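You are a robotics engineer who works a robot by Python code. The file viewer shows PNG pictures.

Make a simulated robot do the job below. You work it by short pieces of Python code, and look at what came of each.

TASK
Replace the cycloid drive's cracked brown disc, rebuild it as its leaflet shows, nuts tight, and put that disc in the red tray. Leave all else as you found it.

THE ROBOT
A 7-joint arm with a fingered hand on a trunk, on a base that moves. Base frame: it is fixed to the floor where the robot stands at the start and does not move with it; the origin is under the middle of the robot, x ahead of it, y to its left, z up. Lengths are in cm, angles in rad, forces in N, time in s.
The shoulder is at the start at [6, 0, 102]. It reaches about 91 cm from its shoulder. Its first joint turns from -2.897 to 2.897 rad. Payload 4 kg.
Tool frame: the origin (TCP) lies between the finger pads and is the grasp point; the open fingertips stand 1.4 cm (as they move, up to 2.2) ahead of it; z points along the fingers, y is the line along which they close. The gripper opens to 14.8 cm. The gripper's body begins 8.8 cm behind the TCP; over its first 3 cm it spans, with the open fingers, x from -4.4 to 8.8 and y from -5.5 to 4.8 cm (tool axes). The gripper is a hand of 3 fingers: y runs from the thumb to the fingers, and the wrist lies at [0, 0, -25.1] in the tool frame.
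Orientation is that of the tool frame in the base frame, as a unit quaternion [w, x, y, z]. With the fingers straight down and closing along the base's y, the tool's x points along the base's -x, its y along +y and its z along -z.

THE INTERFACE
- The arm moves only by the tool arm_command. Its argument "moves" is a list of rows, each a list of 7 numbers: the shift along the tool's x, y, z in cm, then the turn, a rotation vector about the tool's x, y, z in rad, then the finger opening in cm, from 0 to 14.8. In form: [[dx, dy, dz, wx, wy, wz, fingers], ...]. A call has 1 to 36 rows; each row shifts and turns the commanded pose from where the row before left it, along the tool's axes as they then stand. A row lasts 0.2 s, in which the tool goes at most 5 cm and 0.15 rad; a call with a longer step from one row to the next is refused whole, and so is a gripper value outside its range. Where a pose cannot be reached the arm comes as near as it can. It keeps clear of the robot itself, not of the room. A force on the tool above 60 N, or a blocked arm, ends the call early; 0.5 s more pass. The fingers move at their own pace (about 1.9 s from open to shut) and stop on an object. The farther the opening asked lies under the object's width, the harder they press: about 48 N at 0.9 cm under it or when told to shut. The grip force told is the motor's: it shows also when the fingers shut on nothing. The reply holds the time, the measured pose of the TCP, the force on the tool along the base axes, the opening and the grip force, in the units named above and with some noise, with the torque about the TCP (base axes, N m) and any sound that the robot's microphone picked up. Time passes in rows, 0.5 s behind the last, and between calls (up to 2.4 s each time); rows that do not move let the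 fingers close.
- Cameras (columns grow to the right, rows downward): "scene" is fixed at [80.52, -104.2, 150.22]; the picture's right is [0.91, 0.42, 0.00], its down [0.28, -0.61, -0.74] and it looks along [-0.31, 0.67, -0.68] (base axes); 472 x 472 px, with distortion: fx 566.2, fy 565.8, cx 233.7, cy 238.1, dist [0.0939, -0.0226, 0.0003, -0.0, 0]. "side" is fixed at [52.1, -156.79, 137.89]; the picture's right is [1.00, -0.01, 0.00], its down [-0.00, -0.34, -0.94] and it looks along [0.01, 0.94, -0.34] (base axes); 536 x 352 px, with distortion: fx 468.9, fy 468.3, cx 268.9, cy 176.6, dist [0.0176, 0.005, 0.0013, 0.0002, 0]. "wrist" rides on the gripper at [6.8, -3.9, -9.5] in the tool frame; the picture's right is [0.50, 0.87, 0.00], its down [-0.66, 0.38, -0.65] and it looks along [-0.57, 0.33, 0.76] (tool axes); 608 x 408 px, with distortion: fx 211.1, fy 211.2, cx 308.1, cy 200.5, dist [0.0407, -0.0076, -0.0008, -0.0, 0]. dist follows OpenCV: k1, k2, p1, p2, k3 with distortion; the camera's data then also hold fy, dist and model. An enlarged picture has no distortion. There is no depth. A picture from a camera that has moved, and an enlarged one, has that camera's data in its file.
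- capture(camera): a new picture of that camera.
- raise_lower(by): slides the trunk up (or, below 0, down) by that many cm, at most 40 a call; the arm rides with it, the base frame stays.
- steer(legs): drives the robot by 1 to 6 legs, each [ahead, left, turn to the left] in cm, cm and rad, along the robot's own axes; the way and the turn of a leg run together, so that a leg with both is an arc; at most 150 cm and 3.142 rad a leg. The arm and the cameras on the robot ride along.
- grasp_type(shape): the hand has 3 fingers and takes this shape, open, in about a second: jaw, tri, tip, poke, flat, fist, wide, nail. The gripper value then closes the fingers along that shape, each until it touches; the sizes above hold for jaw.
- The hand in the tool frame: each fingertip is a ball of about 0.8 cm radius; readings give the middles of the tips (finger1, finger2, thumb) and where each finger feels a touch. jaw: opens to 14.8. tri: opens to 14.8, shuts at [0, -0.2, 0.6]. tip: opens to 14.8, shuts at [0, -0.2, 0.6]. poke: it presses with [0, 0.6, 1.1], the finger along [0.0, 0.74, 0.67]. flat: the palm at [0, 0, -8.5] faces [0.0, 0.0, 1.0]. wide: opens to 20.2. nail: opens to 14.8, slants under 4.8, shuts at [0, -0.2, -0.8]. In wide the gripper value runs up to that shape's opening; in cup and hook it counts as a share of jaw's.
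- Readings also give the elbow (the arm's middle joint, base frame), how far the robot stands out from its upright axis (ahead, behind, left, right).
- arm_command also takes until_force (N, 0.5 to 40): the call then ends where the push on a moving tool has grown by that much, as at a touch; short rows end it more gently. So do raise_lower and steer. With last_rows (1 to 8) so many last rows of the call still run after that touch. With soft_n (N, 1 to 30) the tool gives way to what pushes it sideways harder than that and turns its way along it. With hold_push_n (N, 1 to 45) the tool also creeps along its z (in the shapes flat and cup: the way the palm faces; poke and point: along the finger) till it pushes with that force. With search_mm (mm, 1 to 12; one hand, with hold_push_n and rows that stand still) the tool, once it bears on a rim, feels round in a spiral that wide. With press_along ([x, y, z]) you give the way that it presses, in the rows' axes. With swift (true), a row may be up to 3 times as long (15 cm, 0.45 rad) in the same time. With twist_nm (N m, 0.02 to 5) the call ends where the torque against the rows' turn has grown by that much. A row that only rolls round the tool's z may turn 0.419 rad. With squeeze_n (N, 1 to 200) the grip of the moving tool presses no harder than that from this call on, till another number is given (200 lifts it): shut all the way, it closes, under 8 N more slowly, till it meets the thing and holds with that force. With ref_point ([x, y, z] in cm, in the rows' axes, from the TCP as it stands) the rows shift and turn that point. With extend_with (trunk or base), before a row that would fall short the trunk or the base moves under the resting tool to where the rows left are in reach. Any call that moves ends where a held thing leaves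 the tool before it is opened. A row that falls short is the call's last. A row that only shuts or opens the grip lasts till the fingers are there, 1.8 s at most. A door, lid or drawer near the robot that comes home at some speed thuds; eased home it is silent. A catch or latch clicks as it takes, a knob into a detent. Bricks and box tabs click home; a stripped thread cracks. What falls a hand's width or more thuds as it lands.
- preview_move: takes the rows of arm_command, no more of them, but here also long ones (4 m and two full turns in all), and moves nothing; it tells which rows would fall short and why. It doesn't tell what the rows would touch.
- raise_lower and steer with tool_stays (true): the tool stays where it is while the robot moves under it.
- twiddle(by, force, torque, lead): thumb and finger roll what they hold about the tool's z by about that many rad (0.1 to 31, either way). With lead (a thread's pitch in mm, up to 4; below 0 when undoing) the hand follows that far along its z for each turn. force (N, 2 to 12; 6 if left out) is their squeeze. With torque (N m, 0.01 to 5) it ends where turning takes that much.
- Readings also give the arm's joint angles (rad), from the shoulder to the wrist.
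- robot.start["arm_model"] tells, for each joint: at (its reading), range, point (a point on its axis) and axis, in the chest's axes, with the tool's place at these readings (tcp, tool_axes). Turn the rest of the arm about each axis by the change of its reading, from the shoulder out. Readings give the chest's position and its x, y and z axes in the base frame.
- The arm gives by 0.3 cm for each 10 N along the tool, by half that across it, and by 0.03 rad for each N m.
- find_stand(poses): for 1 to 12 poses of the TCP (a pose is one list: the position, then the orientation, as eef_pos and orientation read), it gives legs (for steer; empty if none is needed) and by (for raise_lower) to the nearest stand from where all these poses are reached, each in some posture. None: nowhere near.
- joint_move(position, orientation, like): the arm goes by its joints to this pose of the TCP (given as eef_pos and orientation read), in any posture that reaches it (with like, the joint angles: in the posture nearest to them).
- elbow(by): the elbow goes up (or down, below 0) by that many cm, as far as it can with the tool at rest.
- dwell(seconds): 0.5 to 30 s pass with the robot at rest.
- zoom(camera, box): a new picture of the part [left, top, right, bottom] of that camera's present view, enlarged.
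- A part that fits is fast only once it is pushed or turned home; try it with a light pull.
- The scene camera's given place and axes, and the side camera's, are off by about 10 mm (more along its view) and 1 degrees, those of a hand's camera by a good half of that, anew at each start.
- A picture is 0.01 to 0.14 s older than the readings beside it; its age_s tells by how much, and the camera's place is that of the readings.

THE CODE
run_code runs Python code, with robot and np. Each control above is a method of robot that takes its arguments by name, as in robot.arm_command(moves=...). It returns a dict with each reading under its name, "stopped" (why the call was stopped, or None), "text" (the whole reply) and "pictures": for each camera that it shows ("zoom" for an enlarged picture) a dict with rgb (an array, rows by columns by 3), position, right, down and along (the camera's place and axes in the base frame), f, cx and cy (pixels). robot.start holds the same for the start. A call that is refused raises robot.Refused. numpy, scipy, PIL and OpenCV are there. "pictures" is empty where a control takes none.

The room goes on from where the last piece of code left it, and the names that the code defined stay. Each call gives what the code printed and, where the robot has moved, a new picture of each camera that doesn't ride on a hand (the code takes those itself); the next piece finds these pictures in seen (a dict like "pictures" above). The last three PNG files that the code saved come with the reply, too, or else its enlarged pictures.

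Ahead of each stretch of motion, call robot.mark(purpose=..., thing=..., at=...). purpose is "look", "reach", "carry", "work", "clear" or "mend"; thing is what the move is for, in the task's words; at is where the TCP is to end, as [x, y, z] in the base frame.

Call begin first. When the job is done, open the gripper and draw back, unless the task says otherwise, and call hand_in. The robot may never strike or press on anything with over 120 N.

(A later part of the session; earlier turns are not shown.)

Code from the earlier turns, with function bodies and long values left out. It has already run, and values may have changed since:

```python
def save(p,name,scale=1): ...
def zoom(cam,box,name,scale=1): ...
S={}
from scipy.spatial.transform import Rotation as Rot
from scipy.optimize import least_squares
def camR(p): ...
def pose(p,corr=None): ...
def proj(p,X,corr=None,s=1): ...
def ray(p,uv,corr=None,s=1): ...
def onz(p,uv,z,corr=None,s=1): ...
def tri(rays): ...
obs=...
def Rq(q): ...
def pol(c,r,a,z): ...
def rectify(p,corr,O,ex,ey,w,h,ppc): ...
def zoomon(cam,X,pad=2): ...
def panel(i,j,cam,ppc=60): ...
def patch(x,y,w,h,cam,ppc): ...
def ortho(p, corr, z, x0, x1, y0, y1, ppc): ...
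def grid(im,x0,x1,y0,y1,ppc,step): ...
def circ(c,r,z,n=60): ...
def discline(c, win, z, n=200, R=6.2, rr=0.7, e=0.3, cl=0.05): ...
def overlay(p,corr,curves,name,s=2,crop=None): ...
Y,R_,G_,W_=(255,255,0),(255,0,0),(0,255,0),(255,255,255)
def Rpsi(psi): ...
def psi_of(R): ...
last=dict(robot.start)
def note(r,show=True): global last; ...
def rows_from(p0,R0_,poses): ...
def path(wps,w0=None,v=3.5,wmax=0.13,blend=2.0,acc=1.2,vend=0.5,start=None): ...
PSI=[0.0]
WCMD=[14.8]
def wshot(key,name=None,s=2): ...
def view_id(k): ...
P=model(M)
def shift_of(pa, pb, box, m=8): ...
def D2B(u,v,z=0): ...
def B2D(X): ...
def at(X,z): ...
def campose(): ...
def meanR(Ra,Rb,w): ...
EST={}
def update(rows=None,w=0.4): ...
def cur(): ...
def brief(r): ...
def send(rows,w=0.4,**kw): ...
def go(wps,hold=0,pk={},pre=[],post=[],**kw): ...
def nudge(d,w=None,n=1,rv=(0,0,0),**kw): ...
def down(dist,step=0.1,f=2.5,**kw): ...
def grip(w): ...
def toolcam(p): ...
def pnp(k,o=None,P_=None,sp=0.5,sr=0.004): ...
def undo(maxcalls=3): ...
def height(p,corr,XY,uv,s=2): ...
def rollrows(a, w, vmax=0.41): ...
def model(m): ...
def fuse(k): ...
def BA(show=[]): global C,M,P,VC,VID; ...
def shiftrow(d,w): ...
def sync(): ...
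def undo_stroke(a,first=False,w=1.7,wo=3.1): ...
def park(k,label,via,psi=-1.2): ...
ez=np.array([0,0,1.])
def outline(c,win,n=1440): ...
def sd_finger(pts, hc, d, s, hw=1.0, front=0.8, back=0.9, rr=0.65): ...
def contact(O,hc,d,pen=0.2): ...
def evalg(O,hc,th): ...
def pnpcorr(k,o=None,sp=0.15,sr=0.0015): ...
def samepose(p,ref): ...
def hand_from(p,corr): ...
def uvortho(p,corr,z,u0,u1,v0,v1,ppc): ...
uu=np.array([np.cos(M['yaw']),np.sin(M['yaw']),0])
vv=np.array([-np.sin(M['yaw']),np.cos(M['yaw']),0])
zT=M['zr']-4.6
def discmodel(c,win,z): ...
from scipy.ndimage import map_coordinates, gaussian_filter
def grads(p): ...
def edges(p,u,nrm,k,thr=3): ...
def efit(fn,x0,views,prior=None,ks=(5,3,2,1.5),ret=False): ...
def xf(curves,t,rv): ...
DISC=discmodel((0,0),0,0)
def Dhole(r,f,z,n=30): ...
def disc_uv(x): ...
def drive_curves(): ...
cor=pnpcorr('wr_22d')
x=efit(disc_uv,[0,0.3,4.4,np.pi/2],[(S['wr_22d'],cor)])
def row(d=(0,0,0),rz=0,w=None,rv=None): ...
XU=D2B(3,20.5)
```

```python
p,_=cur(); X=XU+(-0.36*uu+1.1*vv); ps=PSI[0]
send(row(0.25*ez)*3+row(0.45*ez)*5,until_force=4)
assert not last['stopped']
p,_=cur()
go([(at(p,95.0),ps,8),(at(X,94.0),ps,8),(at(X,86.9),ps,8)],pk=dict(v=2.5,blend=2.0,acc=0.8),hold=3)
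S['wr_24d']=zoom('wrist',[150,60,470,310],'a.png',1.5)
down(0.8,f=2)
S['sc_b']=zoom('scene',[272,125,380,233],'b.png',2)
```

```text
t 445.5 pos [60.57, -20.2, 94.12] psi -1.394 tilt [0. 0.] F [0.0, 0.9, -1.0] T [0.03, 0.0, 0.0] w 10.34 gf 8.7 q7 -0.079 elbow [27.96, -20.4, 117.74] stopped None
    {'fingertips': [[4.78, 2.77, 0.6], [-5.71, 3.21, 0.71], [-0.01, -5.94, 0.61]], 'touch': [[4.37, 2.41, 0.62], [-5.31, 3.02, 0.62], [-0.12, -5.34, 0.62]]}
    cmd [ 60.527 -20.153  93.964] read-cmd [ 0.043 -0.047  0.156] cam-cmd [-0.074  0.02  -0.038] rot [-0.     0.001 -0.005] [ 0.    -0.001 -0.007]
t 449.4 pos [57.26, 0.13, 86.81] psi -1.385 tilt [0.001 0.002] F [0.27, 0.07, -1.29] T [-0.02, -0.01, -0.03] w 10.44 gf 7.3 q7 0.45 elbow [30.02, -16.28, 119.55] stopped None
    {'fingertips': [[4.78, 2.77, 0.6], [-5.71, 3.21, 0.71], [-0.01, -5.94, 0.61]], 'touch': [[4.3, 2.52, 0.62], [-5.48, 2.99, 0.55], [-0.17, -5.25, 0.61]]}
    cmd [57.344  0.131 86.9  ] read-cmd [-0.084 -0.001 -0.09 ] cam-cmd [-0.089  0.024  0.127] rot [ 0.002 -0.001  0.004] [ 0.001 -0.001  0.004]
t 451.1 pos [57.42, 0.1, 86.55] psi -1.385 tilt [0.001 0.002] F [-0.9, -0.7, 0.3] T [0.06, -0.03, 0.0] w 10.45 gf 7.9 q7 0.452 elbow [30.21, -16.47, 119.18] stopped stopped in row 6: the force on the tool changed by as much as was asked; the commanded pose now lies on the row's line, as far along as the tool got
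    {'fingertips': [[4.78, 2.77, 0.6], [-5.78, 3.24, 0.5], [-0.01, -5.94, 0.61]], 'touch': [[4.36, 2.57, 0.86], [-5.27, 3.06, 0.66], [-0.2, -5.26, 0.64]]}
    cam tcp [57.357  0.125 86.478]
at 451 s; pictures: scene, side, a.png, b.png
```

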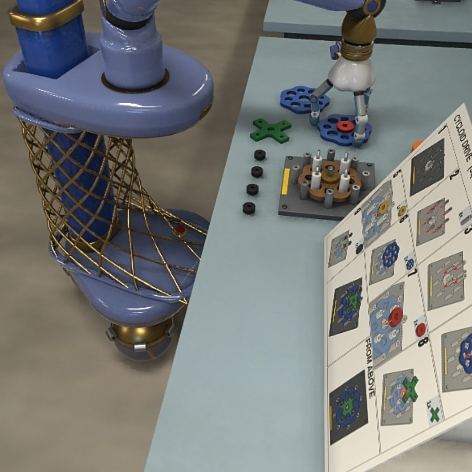

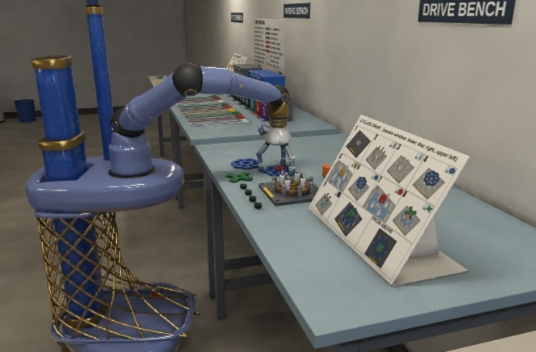

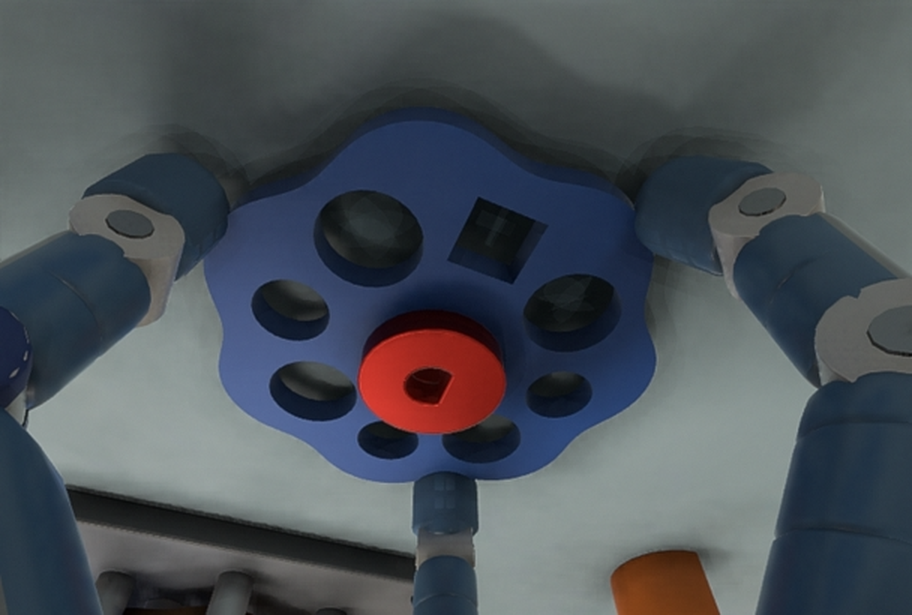

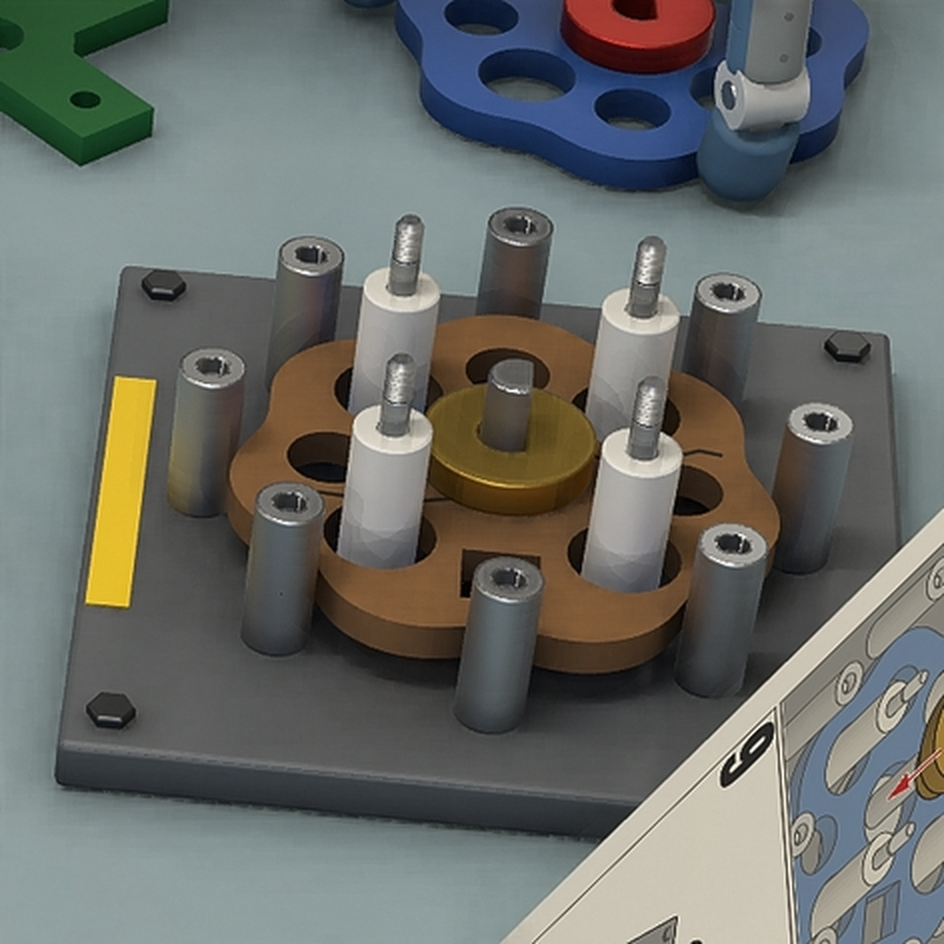

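```python
p,_=cur(); ps=PSI[0]
robot.mark(purpose='clear',thing='upper blue disc',at=list(at(p,90)))
send(grip(13.6))
psL=M['yaw']+np.radians(67.5-150); X=D2B(-0.48,-1.42)
robot.mark(purpose='reach',thing='cracked brown disc',at=list(at(X,88.25)))
go([(at(p,90.0),ps,13.6),(at(p-1.5*vv,95.0),ps,13.6),(at(X,95.0),psL,13.6),(at(X,92.6),psL,13.6)],pk=dict(v=3,blend=2))
S['wr_25d']=zoom('wrist',[170,35,450,245],'a.png',2)
S['sc_up']=zoom('scene',[305,88,385,168],'b.png',2)
for k in ['As','Bs','Cs','Ds','R1','R2','R3','R4','R5','R6','R7','R8']: print(k,proj(S['wr_25d'],P[k],C[2],2))
```

```text
t 452.8 pos [57.42, 0.1, 86.53] psi -1.385 tilt [0.001 0.002] F [-0.22, -0.09, 0.2] T [-0.02, -0.01, 0.0] w 13.83 gf 0.1 q7 0.454 elbow [30.21, -16.47, 119.18] stopped None
    {'fingertips': [[6.69, 3.78, 0.58], [-6.58, 3.78, 0.68], [-0.05, -7.55, 0.59]]}
    cmd [57.389  0.112 86.514] read-cmd [ 0.031 -0.012  0.016] cam-cmd [-0.031  0.016 -0.06 ] rot [-0.  0. -0.] [-0.001  0.001  0.   ]
t 456.2 pos [61.07, -22.93, 92.62] psi -1.148 tilt [-0.004 -0.002] F [0.5, 0.4, 0.7] T [0.01, 0.02, 0.0] w 13.75 gf 0.0 q7 -0.38 elbow [28.68, -21.04, 115.64] stopped None
    {'fingertips': [[6.56, 3.74, 0.63], [-6.58, 3.78, 0.68], [-0.05, -7.55, 0.59]]}
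    cmd [ 61.136 -22.788  92.6  ] read-cmd [-0.066 -0.142  0.02 ] cam-cmd [-0.107 -0.053 -0.155] rot [-0.002  0.004 -0.007] [-0.004  0.004 -0.005]
As [[653.846 319.991]]
Bs [[929.727 535.628]]
Cs [[440.189 592.03 ]]
Ds [[695.109 731.49 ]]
R1 [[315.578 237.633]]
R2 [[306.207 526.393]]
R3 [[471.715 697.441]]
R4 [[694.405 737.369]]
R5 [[915.272 651.857]]
R6 [[1062.028  432.445]]
R7 [[986.36  132.192]]
R8 [[621.119  14.672]]
at 456 s; pictures: scene, side, a.png, b.png
```

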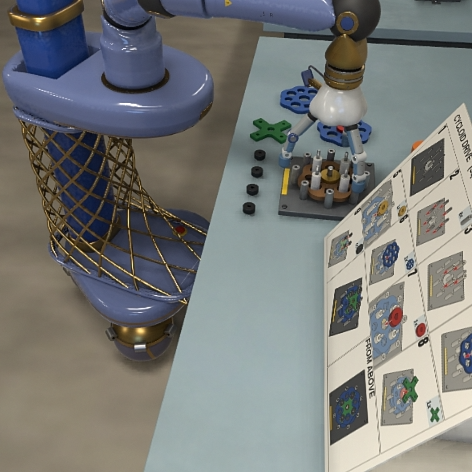

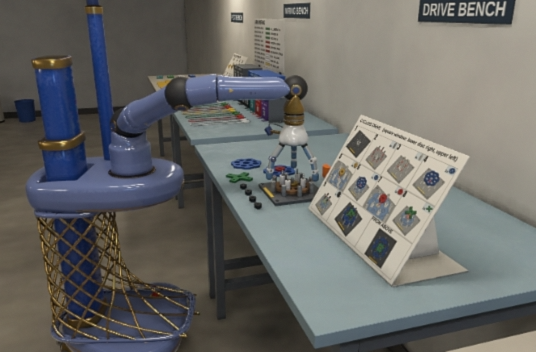

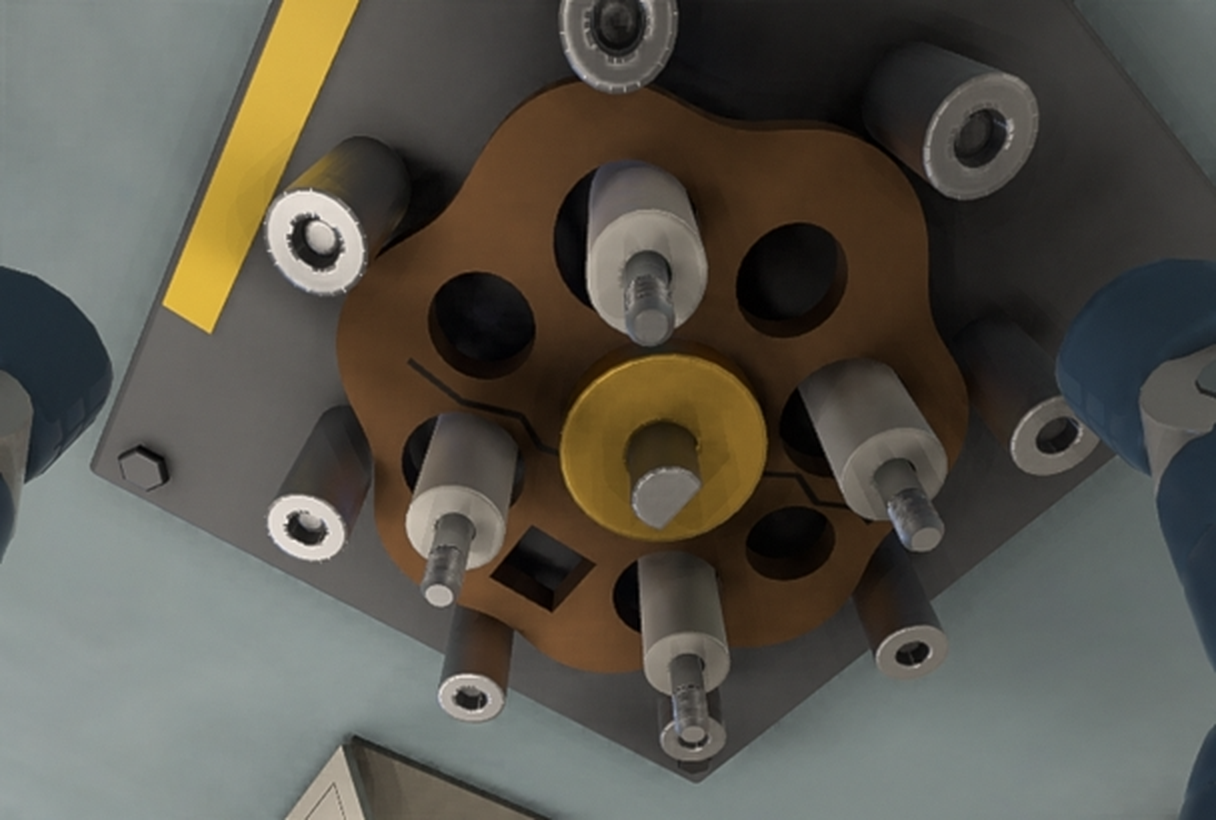

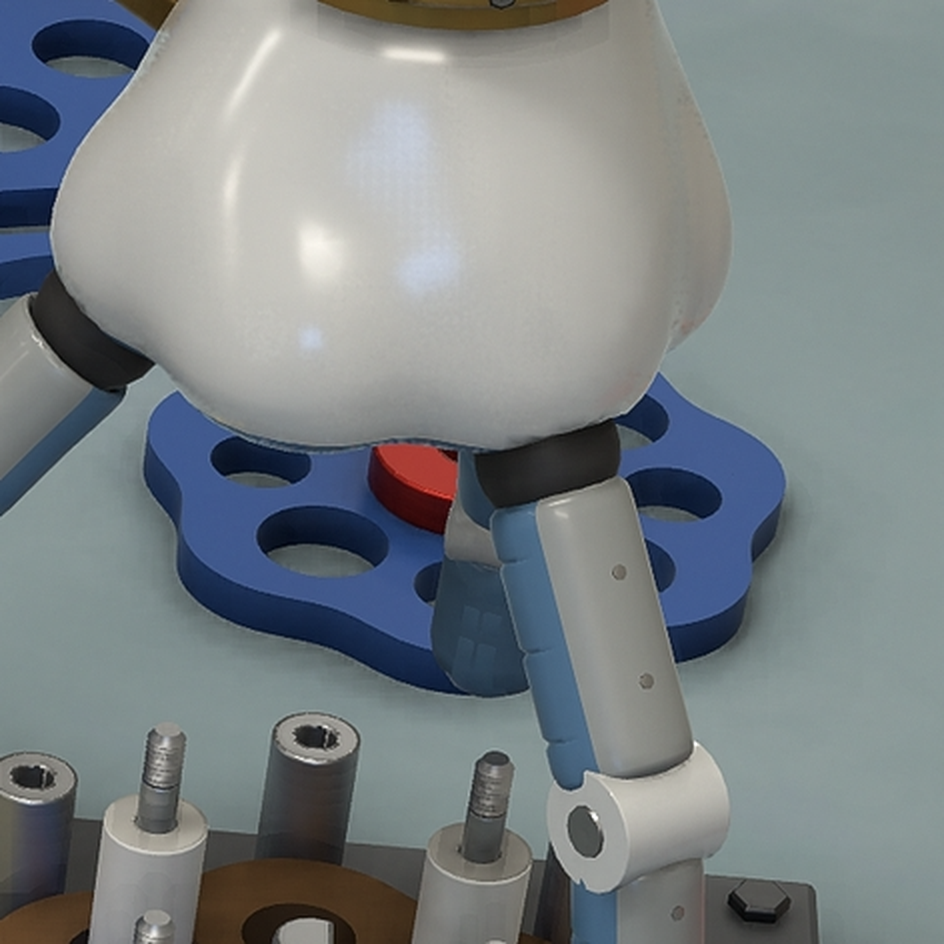

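```python
obs['wr_25d']=dict(As=(650,324),Bs=(925,537),Cs=(439,595),Ds=(692,733),R1=(315,240),R2=(306,527),R3=(471,697),R5=(912,652),R7=(981,133),b2=(143,467)); fuse('wr_25d')
cor=pnpcorr('wr_25d'); t,R=hand_from(S['wr_25d'],cor); print(t,EST['p'],B2D(t))
xb=efit(disc_uv,[0,-0.3,2.8,-np.pi/2],[(S['wr_25d'],cor)])
def shaft_uv(x): return xf(xf(Dhole(0.55,0.25,0),0,[0,0,M['yaw']+x[3]]),D2B(x[0],x[1],zT+x[2]),[0,0,0])
xs=efit(shaft_uv,[0,0,5.1,0],[(S['wr_25d'],cor),(S['sc_b'] ,C[0])],ks=(3,2,1.5,1))
xc=efit(lambda x:[circ(D2B(x[0],x[1]),1.8,zT+x[2])],[0,0,3.55],[(S['wr_25d'],cor),(S['sc_b'] ,C[0])],ks=(3,2,1.5,1))
print([B2D(onz(S['sc_b'],uv,zT+1.2,C[0],2)) for uv in [(115,376),(156,379),(130,606),(86,604)]],[B2D(onz(S['wr_25d'],uv,zT+1.2,cor,2)) for uv in [(163,304),(211,333)]])
overlay(S['wr_25d'],cor,[(c_,G_) for c_ in disc_uv(xb)+shaft_uv(xs)]+[(c_,R_) for c_ in drive_curves()],'a.png')
```

```text
[ 61.002 -22.775  92.489] [ 61.102 -22.827  92.573] [-0.605 -1.369]
   efit n=627/828 med=0.24 [-0.005 -0.293  2.851 -1.57 ]
   efit n=89/120 med=0.19 [0.046 0.056 5.073 0.011]
   efit n=92/120 med=0.21 [ 0.02  -0.015  3.583]
[array([-8.293,  4.117]), array([-7.402,  4.147]), array([-7.364, -3.875]), array([-8.265, -3.951])] [array([-8.281, -4.046]), array([-7.393, -4.04 ])]
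at 456 s; pictures: a.png
```

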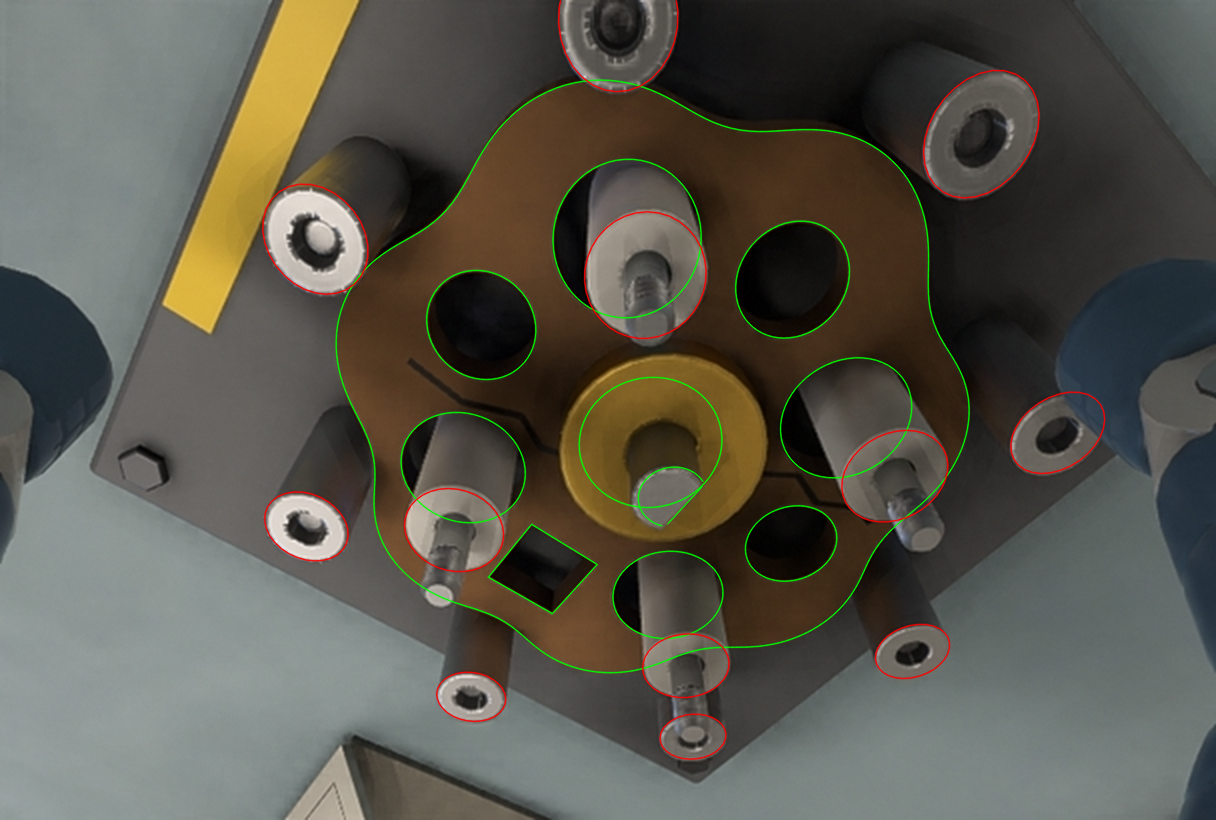

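```python
EST['p']=t; EST['R']=R
X=D2B(-0.48,-1.42)
go([(at(X,91.2),psL,13.6),(at(X,88.3),psL,13.6)],pk=dict(v=0.8,blend=0.6,vend=0.3),until_force=3)
assert not last['stopped']
send(grip(8.0)*4,squeeze_n=7)
S['wr_26d']=zoom('wrist',[150,45,470,295],'a.png',2)
S['sd_b']=zoom('side',[250,150,330,203],'b.png',2)
for k in ['As','Bs','Cs','Ds','R1','R2','R3','R4','R5','R6','R7','R8']: print(k,proj(S['wr_26d'],P[k],C[2],2))
```

```text
t 458.3 pos [61.21, -22.9, 88.29] psi -1.136 tilt [0.004 0.002] F [0.7, 0.0, -0.2] T [-0.01, 0.02, -0.01] w 13.75 gf 0.0 q7 -0.36 elbow [28.51, -22.06, 114.24] stopped None
    {'fingertips': [[6.56, 3.74, 0.63], [-6.58, 3.78, 0.68], [-0.05, -7.55, 0.59]]}
    cmd [ 61.136 -22.788  88.3  ] read-cmd [ 0.074 -0.112 -0.01 ] cam-cmd [-0.052 -0.069  0.011] rot [ 0.002 -0.004  0.005] [-0.002 -0.005  0.004]
t 460.5 pos [61.27, -22.89, 88.4] psi -1.138 tilt [ 0.004 -0.   ] F [1.19, 0.45, 0.15] T [0.03, 0.04, -0.03] w 10.57 gf 7.3 q7 -0.36 elbow [28.51, -22.06, 114.24] stopped None
    {'fingertips': [[6.06, 3.38, 0.53], [-4.69, 2.65, 0.56], [-0.01, -5.78, 0.57]], 'touch': [[5.62, 2.96, 0.54], [-4.22, 2.3, 0.58], [0.26, -5.2, 0.6]]}
    cmd [ 61.141 -22.824  88.3  ] read-cmd [ 0.129 -0.066  0.1  ] cam-cmd [0.039 0.029 0.084] rot [-0.001 -0.003  0.002] [-0.001 -0.004  0.001]
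As [[660.8   386.962]]
Bs [[968.932 598.509]]
Cs [[413.825 648.939]]
Ds [[695.217 764.804]]
R1 [[262.372 258.882]]
R2 [[277.276 544.203]]
R3 [[461.696 693.15 ]]
R4 [[689.128 725.562]]
R5 [[918.922 654.323]]
R6 [[1097.743  458.102]]
R7 [[1053.607  148.186]]
R8 [[620.916   7.317]]
at 461 s; pictures: scene, side, a.png, b.png
```

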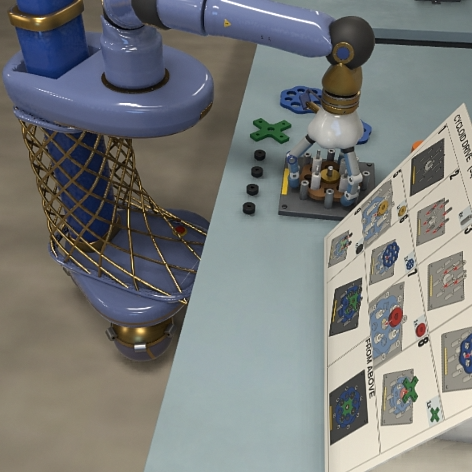

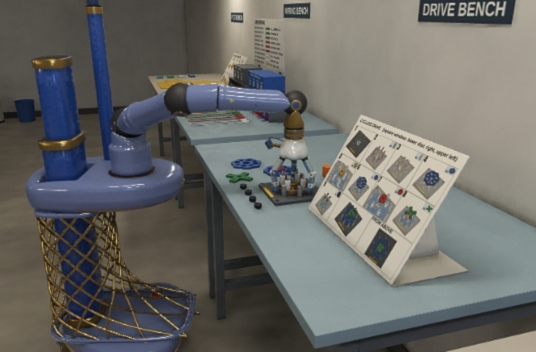

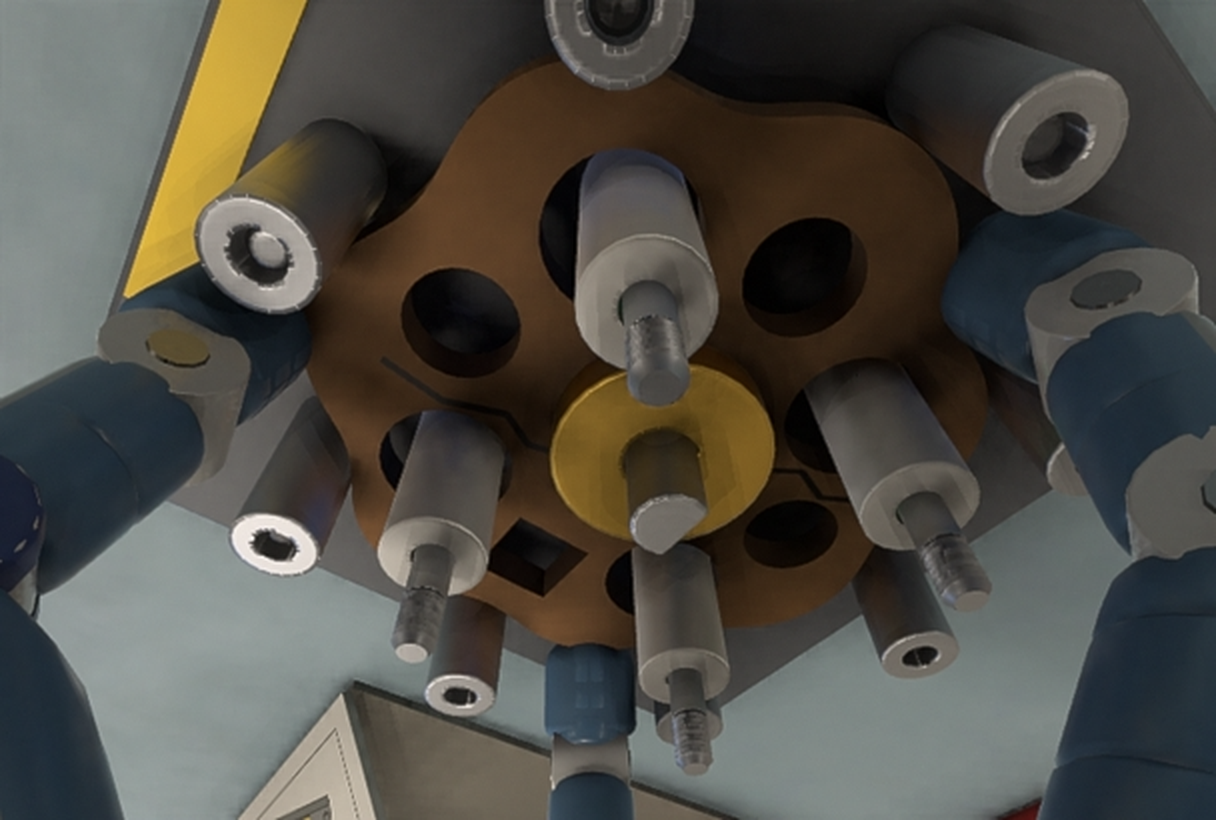

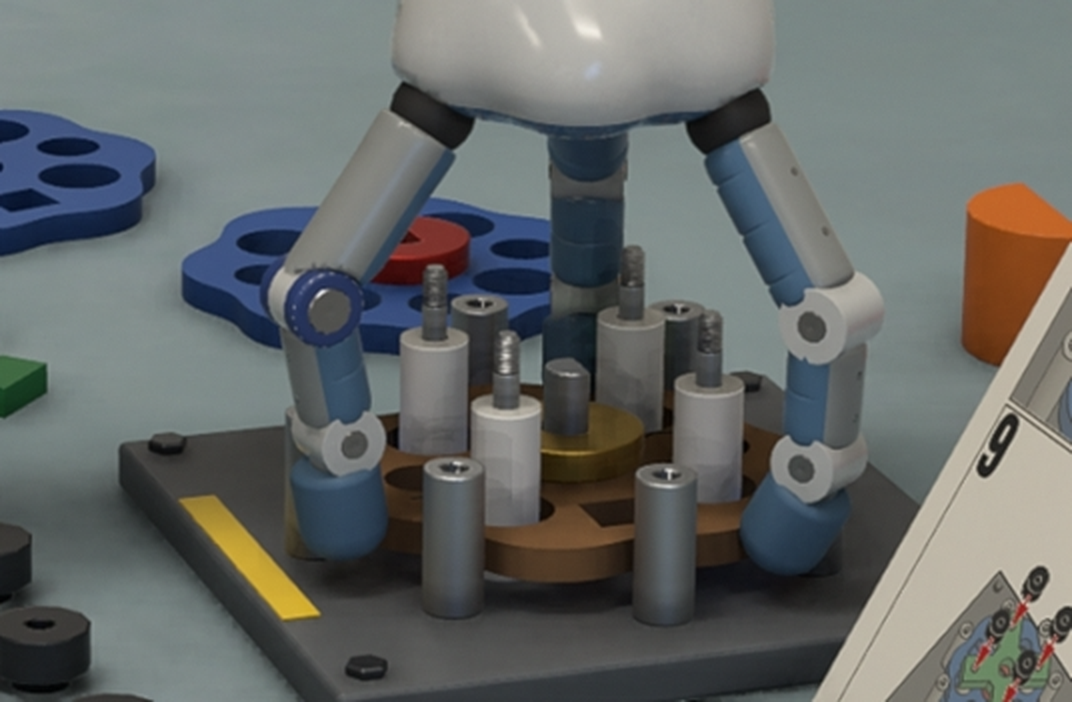

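```python
def hexa(c,z,r=0.5):
    return None
def strip():
    cs=[D2B(u_,v_,zT+1.22) for u_,v_ in [(-8.28,4.05),(-7.39,4.05),(-7.39,-4.05),(-8.28,-4.05),(-8.28,4.05)]]
    return [np.linspace(cs[i],cs[i+1],n)[1:-1] for i,n in enumerate([7,30,7,30])]
def drive_curves():
    return [circ(P['R%d'%i],0.69,zT+4.57,30) for i in range(1,9)]+[circ(P[k],0.8,zT+5.28,30) for k in 'ABCD']+[circ(P[k],0.19,zT+6.94,24) for k in 'ABCD']+strip()
def autocorr(k,ks=(8,5,3,2,1.5)):
    fuse(k); cu=drive_curves()
    v=efit(lambda x:cu,np.zeros(6),[(S[k],lambda x:C[2]+x)],prior=[.3,.3,.3,.002,.002,.002],ks=ks)
    return C[2]+v
cor2=autocorr('wr_25d'); print(hand_from(S['wr_25d'],cor2)[0],t)
obs['wr_26d']=dict(As=(658,383),Bs=(966,598),Cs=(411,653),Ds=(694,767),R1=(259,254),R2=(276,544),R3=(461,695),R5=(920,656),R7=(1056,143)); fuse('wr_26d')
cor=pnpcorr('wr_26d'); cor2=autocorr('wr_26d'); print(hand_from(S['wr_26d'],cor)[0],hand_from(S['wr_26d'],cor2)[0],B2D(hand_from(S['wr_26d'],cor2)[0]))
xb2=efit(disc_uv,[0,-0.3,2.85,-np.pi/2],[(S['wr_26d'],cor)]); xb3=efit(disc_uv,[0,-0.3,2.85,-np.pi/2],[(S['wr_26d'],cor2)])
overlay(S['wr_26d'],cor2,[(c_,G_) for c_ in disc_uv(xb3)]+[(c_,R_) for c_ in drive_curves()],'a.png')
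```

```text
efit n=390/522 med=0.40 [ 0.056 -0.165 -0.015 -0.002  0.001 -0.002]
[ 60.997 -22.766  92.455] [ 61.002 -22.775  92.489]
   efit n=364/522 med=0.37 [ 0.029 -0.102  0.05  -0.001  0.001  0.001]
[ 61.23  -22.792  88.342] [ 61.221 -22.79   88.296] [-0.4   -1.447]
   efit n=556/828 med=0.29 [-0.088 -0.246  2.866 -1.57 ]
   efit n=559/828 med=0.33 [-0.096 -0.241  2.821 -1.57 ]
at 461 s; pictures: a.png
```

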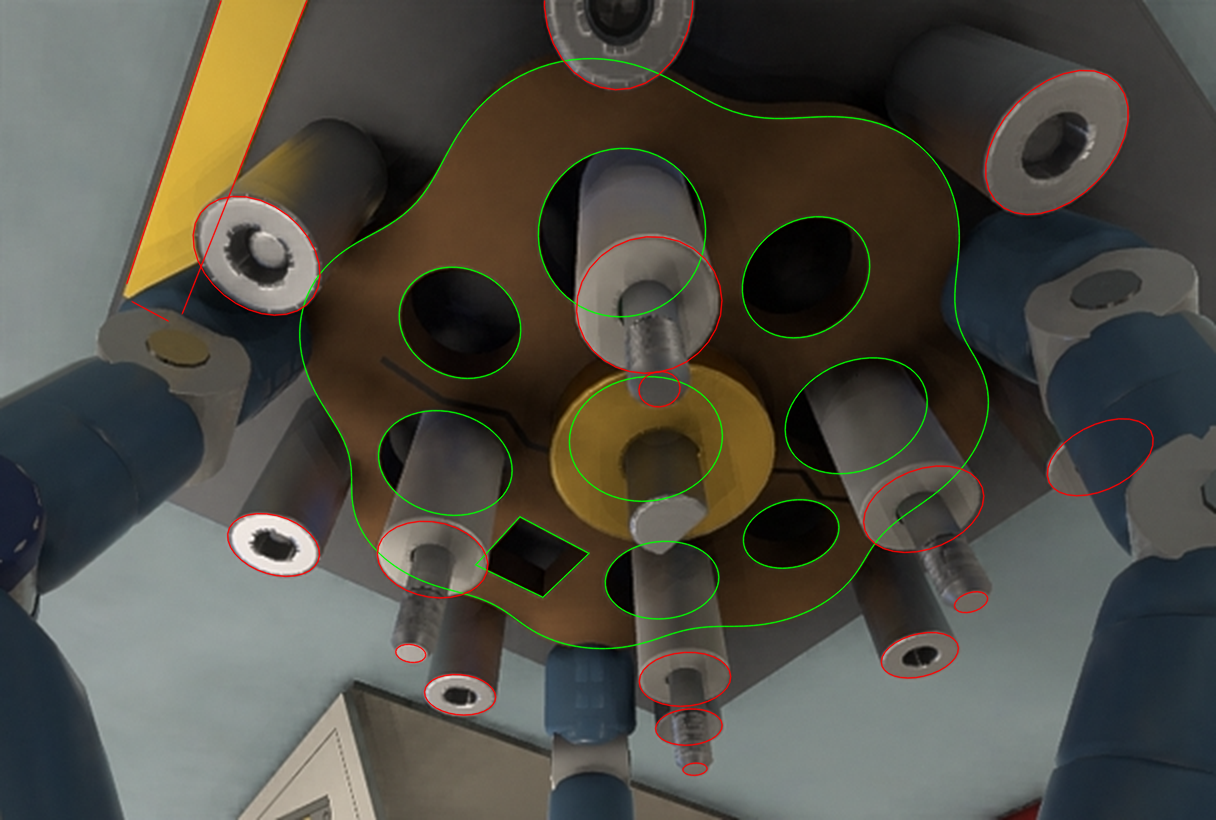

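```python
def drive_curves():
    return [circ(P['R%d'%i],0.69,zT+4.58,30) for i in range(1,9)]+[circ(P[k],0.79,zT+5.28,30) for k in 'ABCD']+[circ(P[k],0.19,zT+6.91,24) for k in 'ABCD']+strip()
XB=D2B(11,35.5)
robot.mark(purpose='carry',thing='cracked brown disc with the yellow cam',at=list(at(XB-0.35*uu-1.2*vv,86.5)))
send(row(0.12*uu-0.04*vv+0.03*ez)+row(0.15*ez)*3+row(0.25*ez)*5,until_force=4)
S['wr_27d']=zoom('wrist',[150,45,470,295],'t.png',2)
cor=autocorr('wr_27d'); xb3=efit(disc_uv,[0,-0.3,2.85+1.73,-np.pi/2,0,0],[(S['wr_27d'],cor)],ks=(8,5,3,2,1.5))
overlay(S['wr_27d'],cor,[(c_,G_) for c_ in disc_uv(xb3)]+[(c_,R_) for c_ in drive_curves()],'a.png',1.5)
S['sd_b']=zoom('side',[250,150,330,203],'b.png',2)
```

```text
t 462.2 pos [61.4, -22.81, 89.23] psi -1.139 tilt [0.006 0.001] F [3.5, 0.5, 3.3] T [0.02, -0.02, -0.04] w 8.97 gf 7.0 q7 -0.367 elbow [28.65, -22.03, 114.43] stopped stopped in row 6: the force on the tool changed by as much as was asked; the commanded pose now lies on the row's line, as far along as the tool got
    {'fingertips': [[5.29, 2.95, 0.66], [-4.13, 2.19, 0.55], [0.02, -5.11, 0.58]], 'touch': [[5.68, 2.79, 1.46], [-3.96, 2.56, 1.35], [0.05, -5.12, 1.35]]}
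    cam tcp [ 61.401 -22.849  89.158]
   efit n=338/522 med=0.41 [ 0.059 -0.178  0.06  -0.003 -0.    -0.   ]
   efit n=129/828 med=0.53 [-0.087 -0.333  4.627 -1.576  0.01  -0.045]
at 462 s; pictures: scene, side, t.png, a.png, b.png
```

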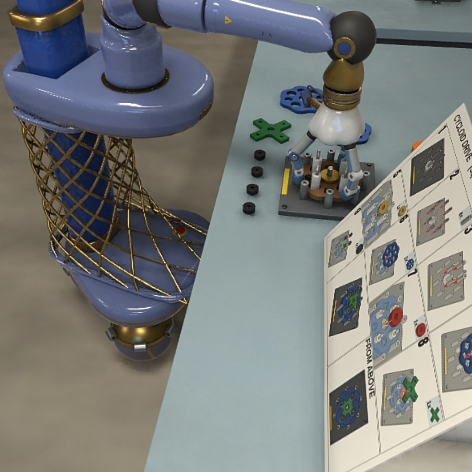

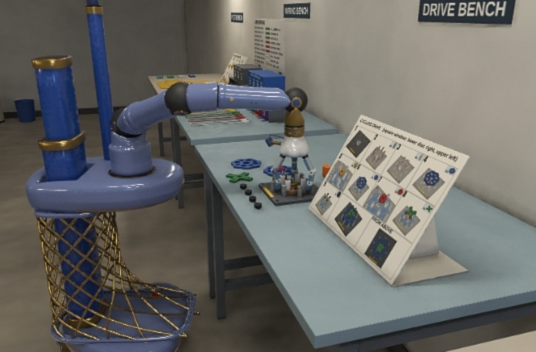

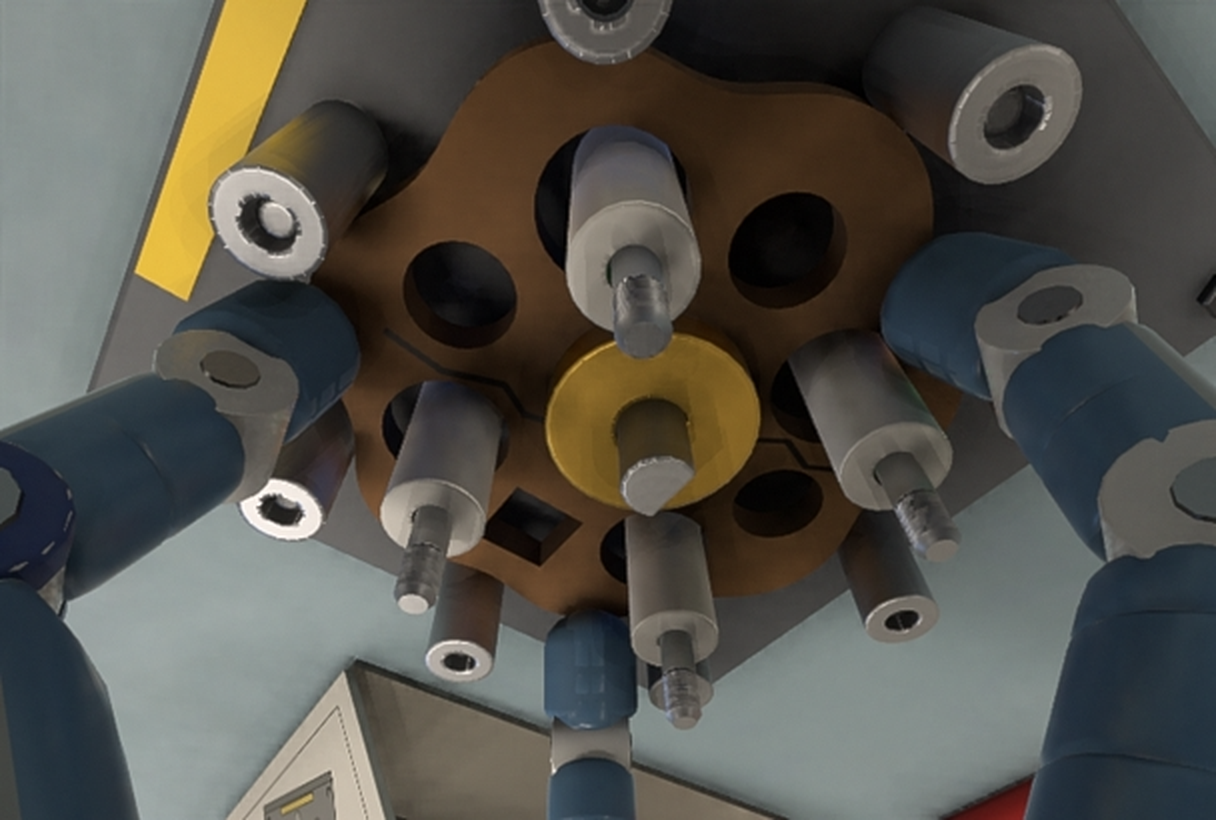

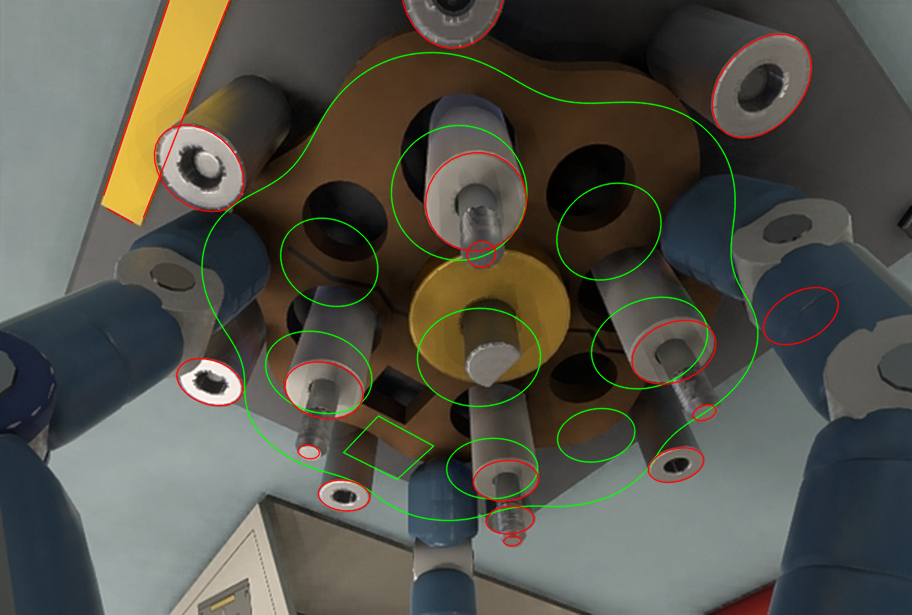

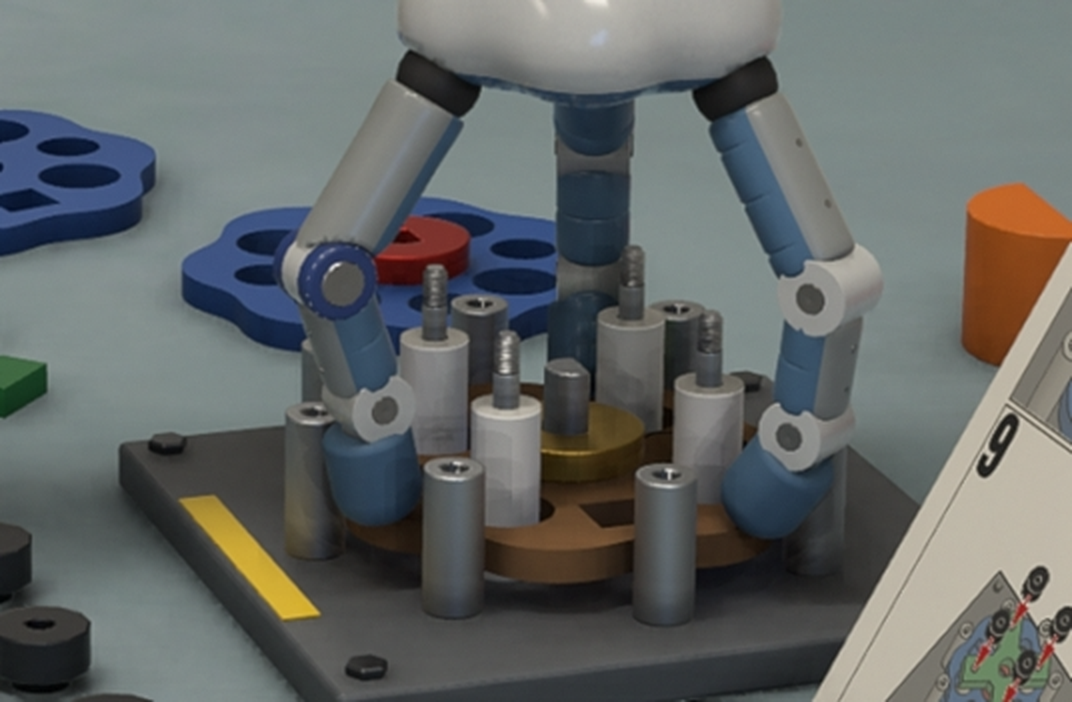

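```python
t,R=hand_from(S['wr_27d'],cor); print(t,B2D(t)); EST['p']=t; EST['R']=R
X=D2B(-0.45,-1.42)
robot.mark(purpose='mend',thing='cracked brown disc',at=list(at(X,87.9)))
send(row(0.2*ez,w=8.9)+grip(13.6))
go([(at(X,87.9),psL,13.6)],pk=dict(v=0.5,vend=0.3),until_force=3)
assert not last['stopped']
send(grip(8.0)*4,squeeze_n=14)
S['wr_28d']=zoom('wrist',[150,45,470,295],'t.png',2)
cor=autocorr('wr_28d'); xb3=efit(disc_uv,[0,-0.3,2.85,-np.pi/2,0,0],[(S['wr_28d'],cor)],ks=(8,5,3,2,1.5))
print(B2D(hand_from(S['wr_28d'],cor)[0]),hand_from(S['wr_28d'],cor)[0])
S['sd_b']=zoom('side',[255,165,325,200],'b.png',2.4)
```

```text
[ 61.374 -22.744  89.053] [-0.24  -1.449]
t 463.6 pos [61.35, -22.91, 89.19] psi -1.136 tilt [0.006 0.001] F [0.1, -0.2, -1.1] T [0.01, -0.01, -0.04] w 13.45 gf 0.1 q7 -0.367 elbow [28.66, -21.79, 114.57] stopped None
    {'fingertips': [[6.54, 3.79, 0.58], [-6.56, 3.82, 0.55], [-0.04, -7.64, 0.6]]}
    cmd [ 61.374 -22.744  89.253] read-cmd [-0.024 -0.166 -0.063] cam-cmd [-0.155 -0.04  -0.074] rot [0.001 0.003 0.003] [-0.     0.002  0.001]
t 464.9 pos [61.02, -22.89, 87.92] psi -1.136 tilt [-0.004 -0.002] F [0.6, -0.7, 0.3] T [-0.02, -0.05, -0.04] w 13.46 gf 0.1 q7 -0.353 elbow [28.58, -22.03, 114.04] stopped None
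    {'fingertips': [[6.54, 3.79, 0.58], [-6.56, 3.82, 0.55], [-0.04, -7.64, 0.6]]}
    cmd [ 61.165 -22.779  87.9  ] read-cmd [-0.145 -0.111  0.02 ] cam-cmd [-0.051 -0.049 -0.163] rot [-0.002  0.004  0.005] [-0.002  0.001  0.003]
t 467.1 pos [61.24, -22.94, 87.85] psi -1.136 tilt [-0.004 -0.002] F [1.55, 0.22, 0.11] T [0.02, 0.01, -0.04] w 10.43 gf 13.7 q7 -0.356 elbow [28.54, -22.0, 114.13] stopped None
    {'fingertips': [[5.92, 3.39, 0.62], [-4.64, 2.57, 0.58], [-0.01, -5.7, 0.58]], 'touch': [[5.54, 3.09, 0.54], [-4.3, 2.46, 0.63], [0.12, -5.21, 0.63]]}
    cmd [ 61.126 -22.811  87.871] read-cmd [ 0.114 -0.129 -0.021] cam-cmd [-0.009  0.028  0.125] rot [-0.001  0.003  0.003] [-0.     0.002  0.001]
   efit n=351/522 med=0.46 [ 0.125 -0.133  0.161 -0.002  0.     0.001]
   efit n=573/828 med=0.28 [-0.093 -0.264  2.799 -1.555 -0.001 -0.004]
[-0.443 -1.385] [ 61.162 -22.743  87.765]
at 467 s; pictures: scene, side, t.png, b.png
```

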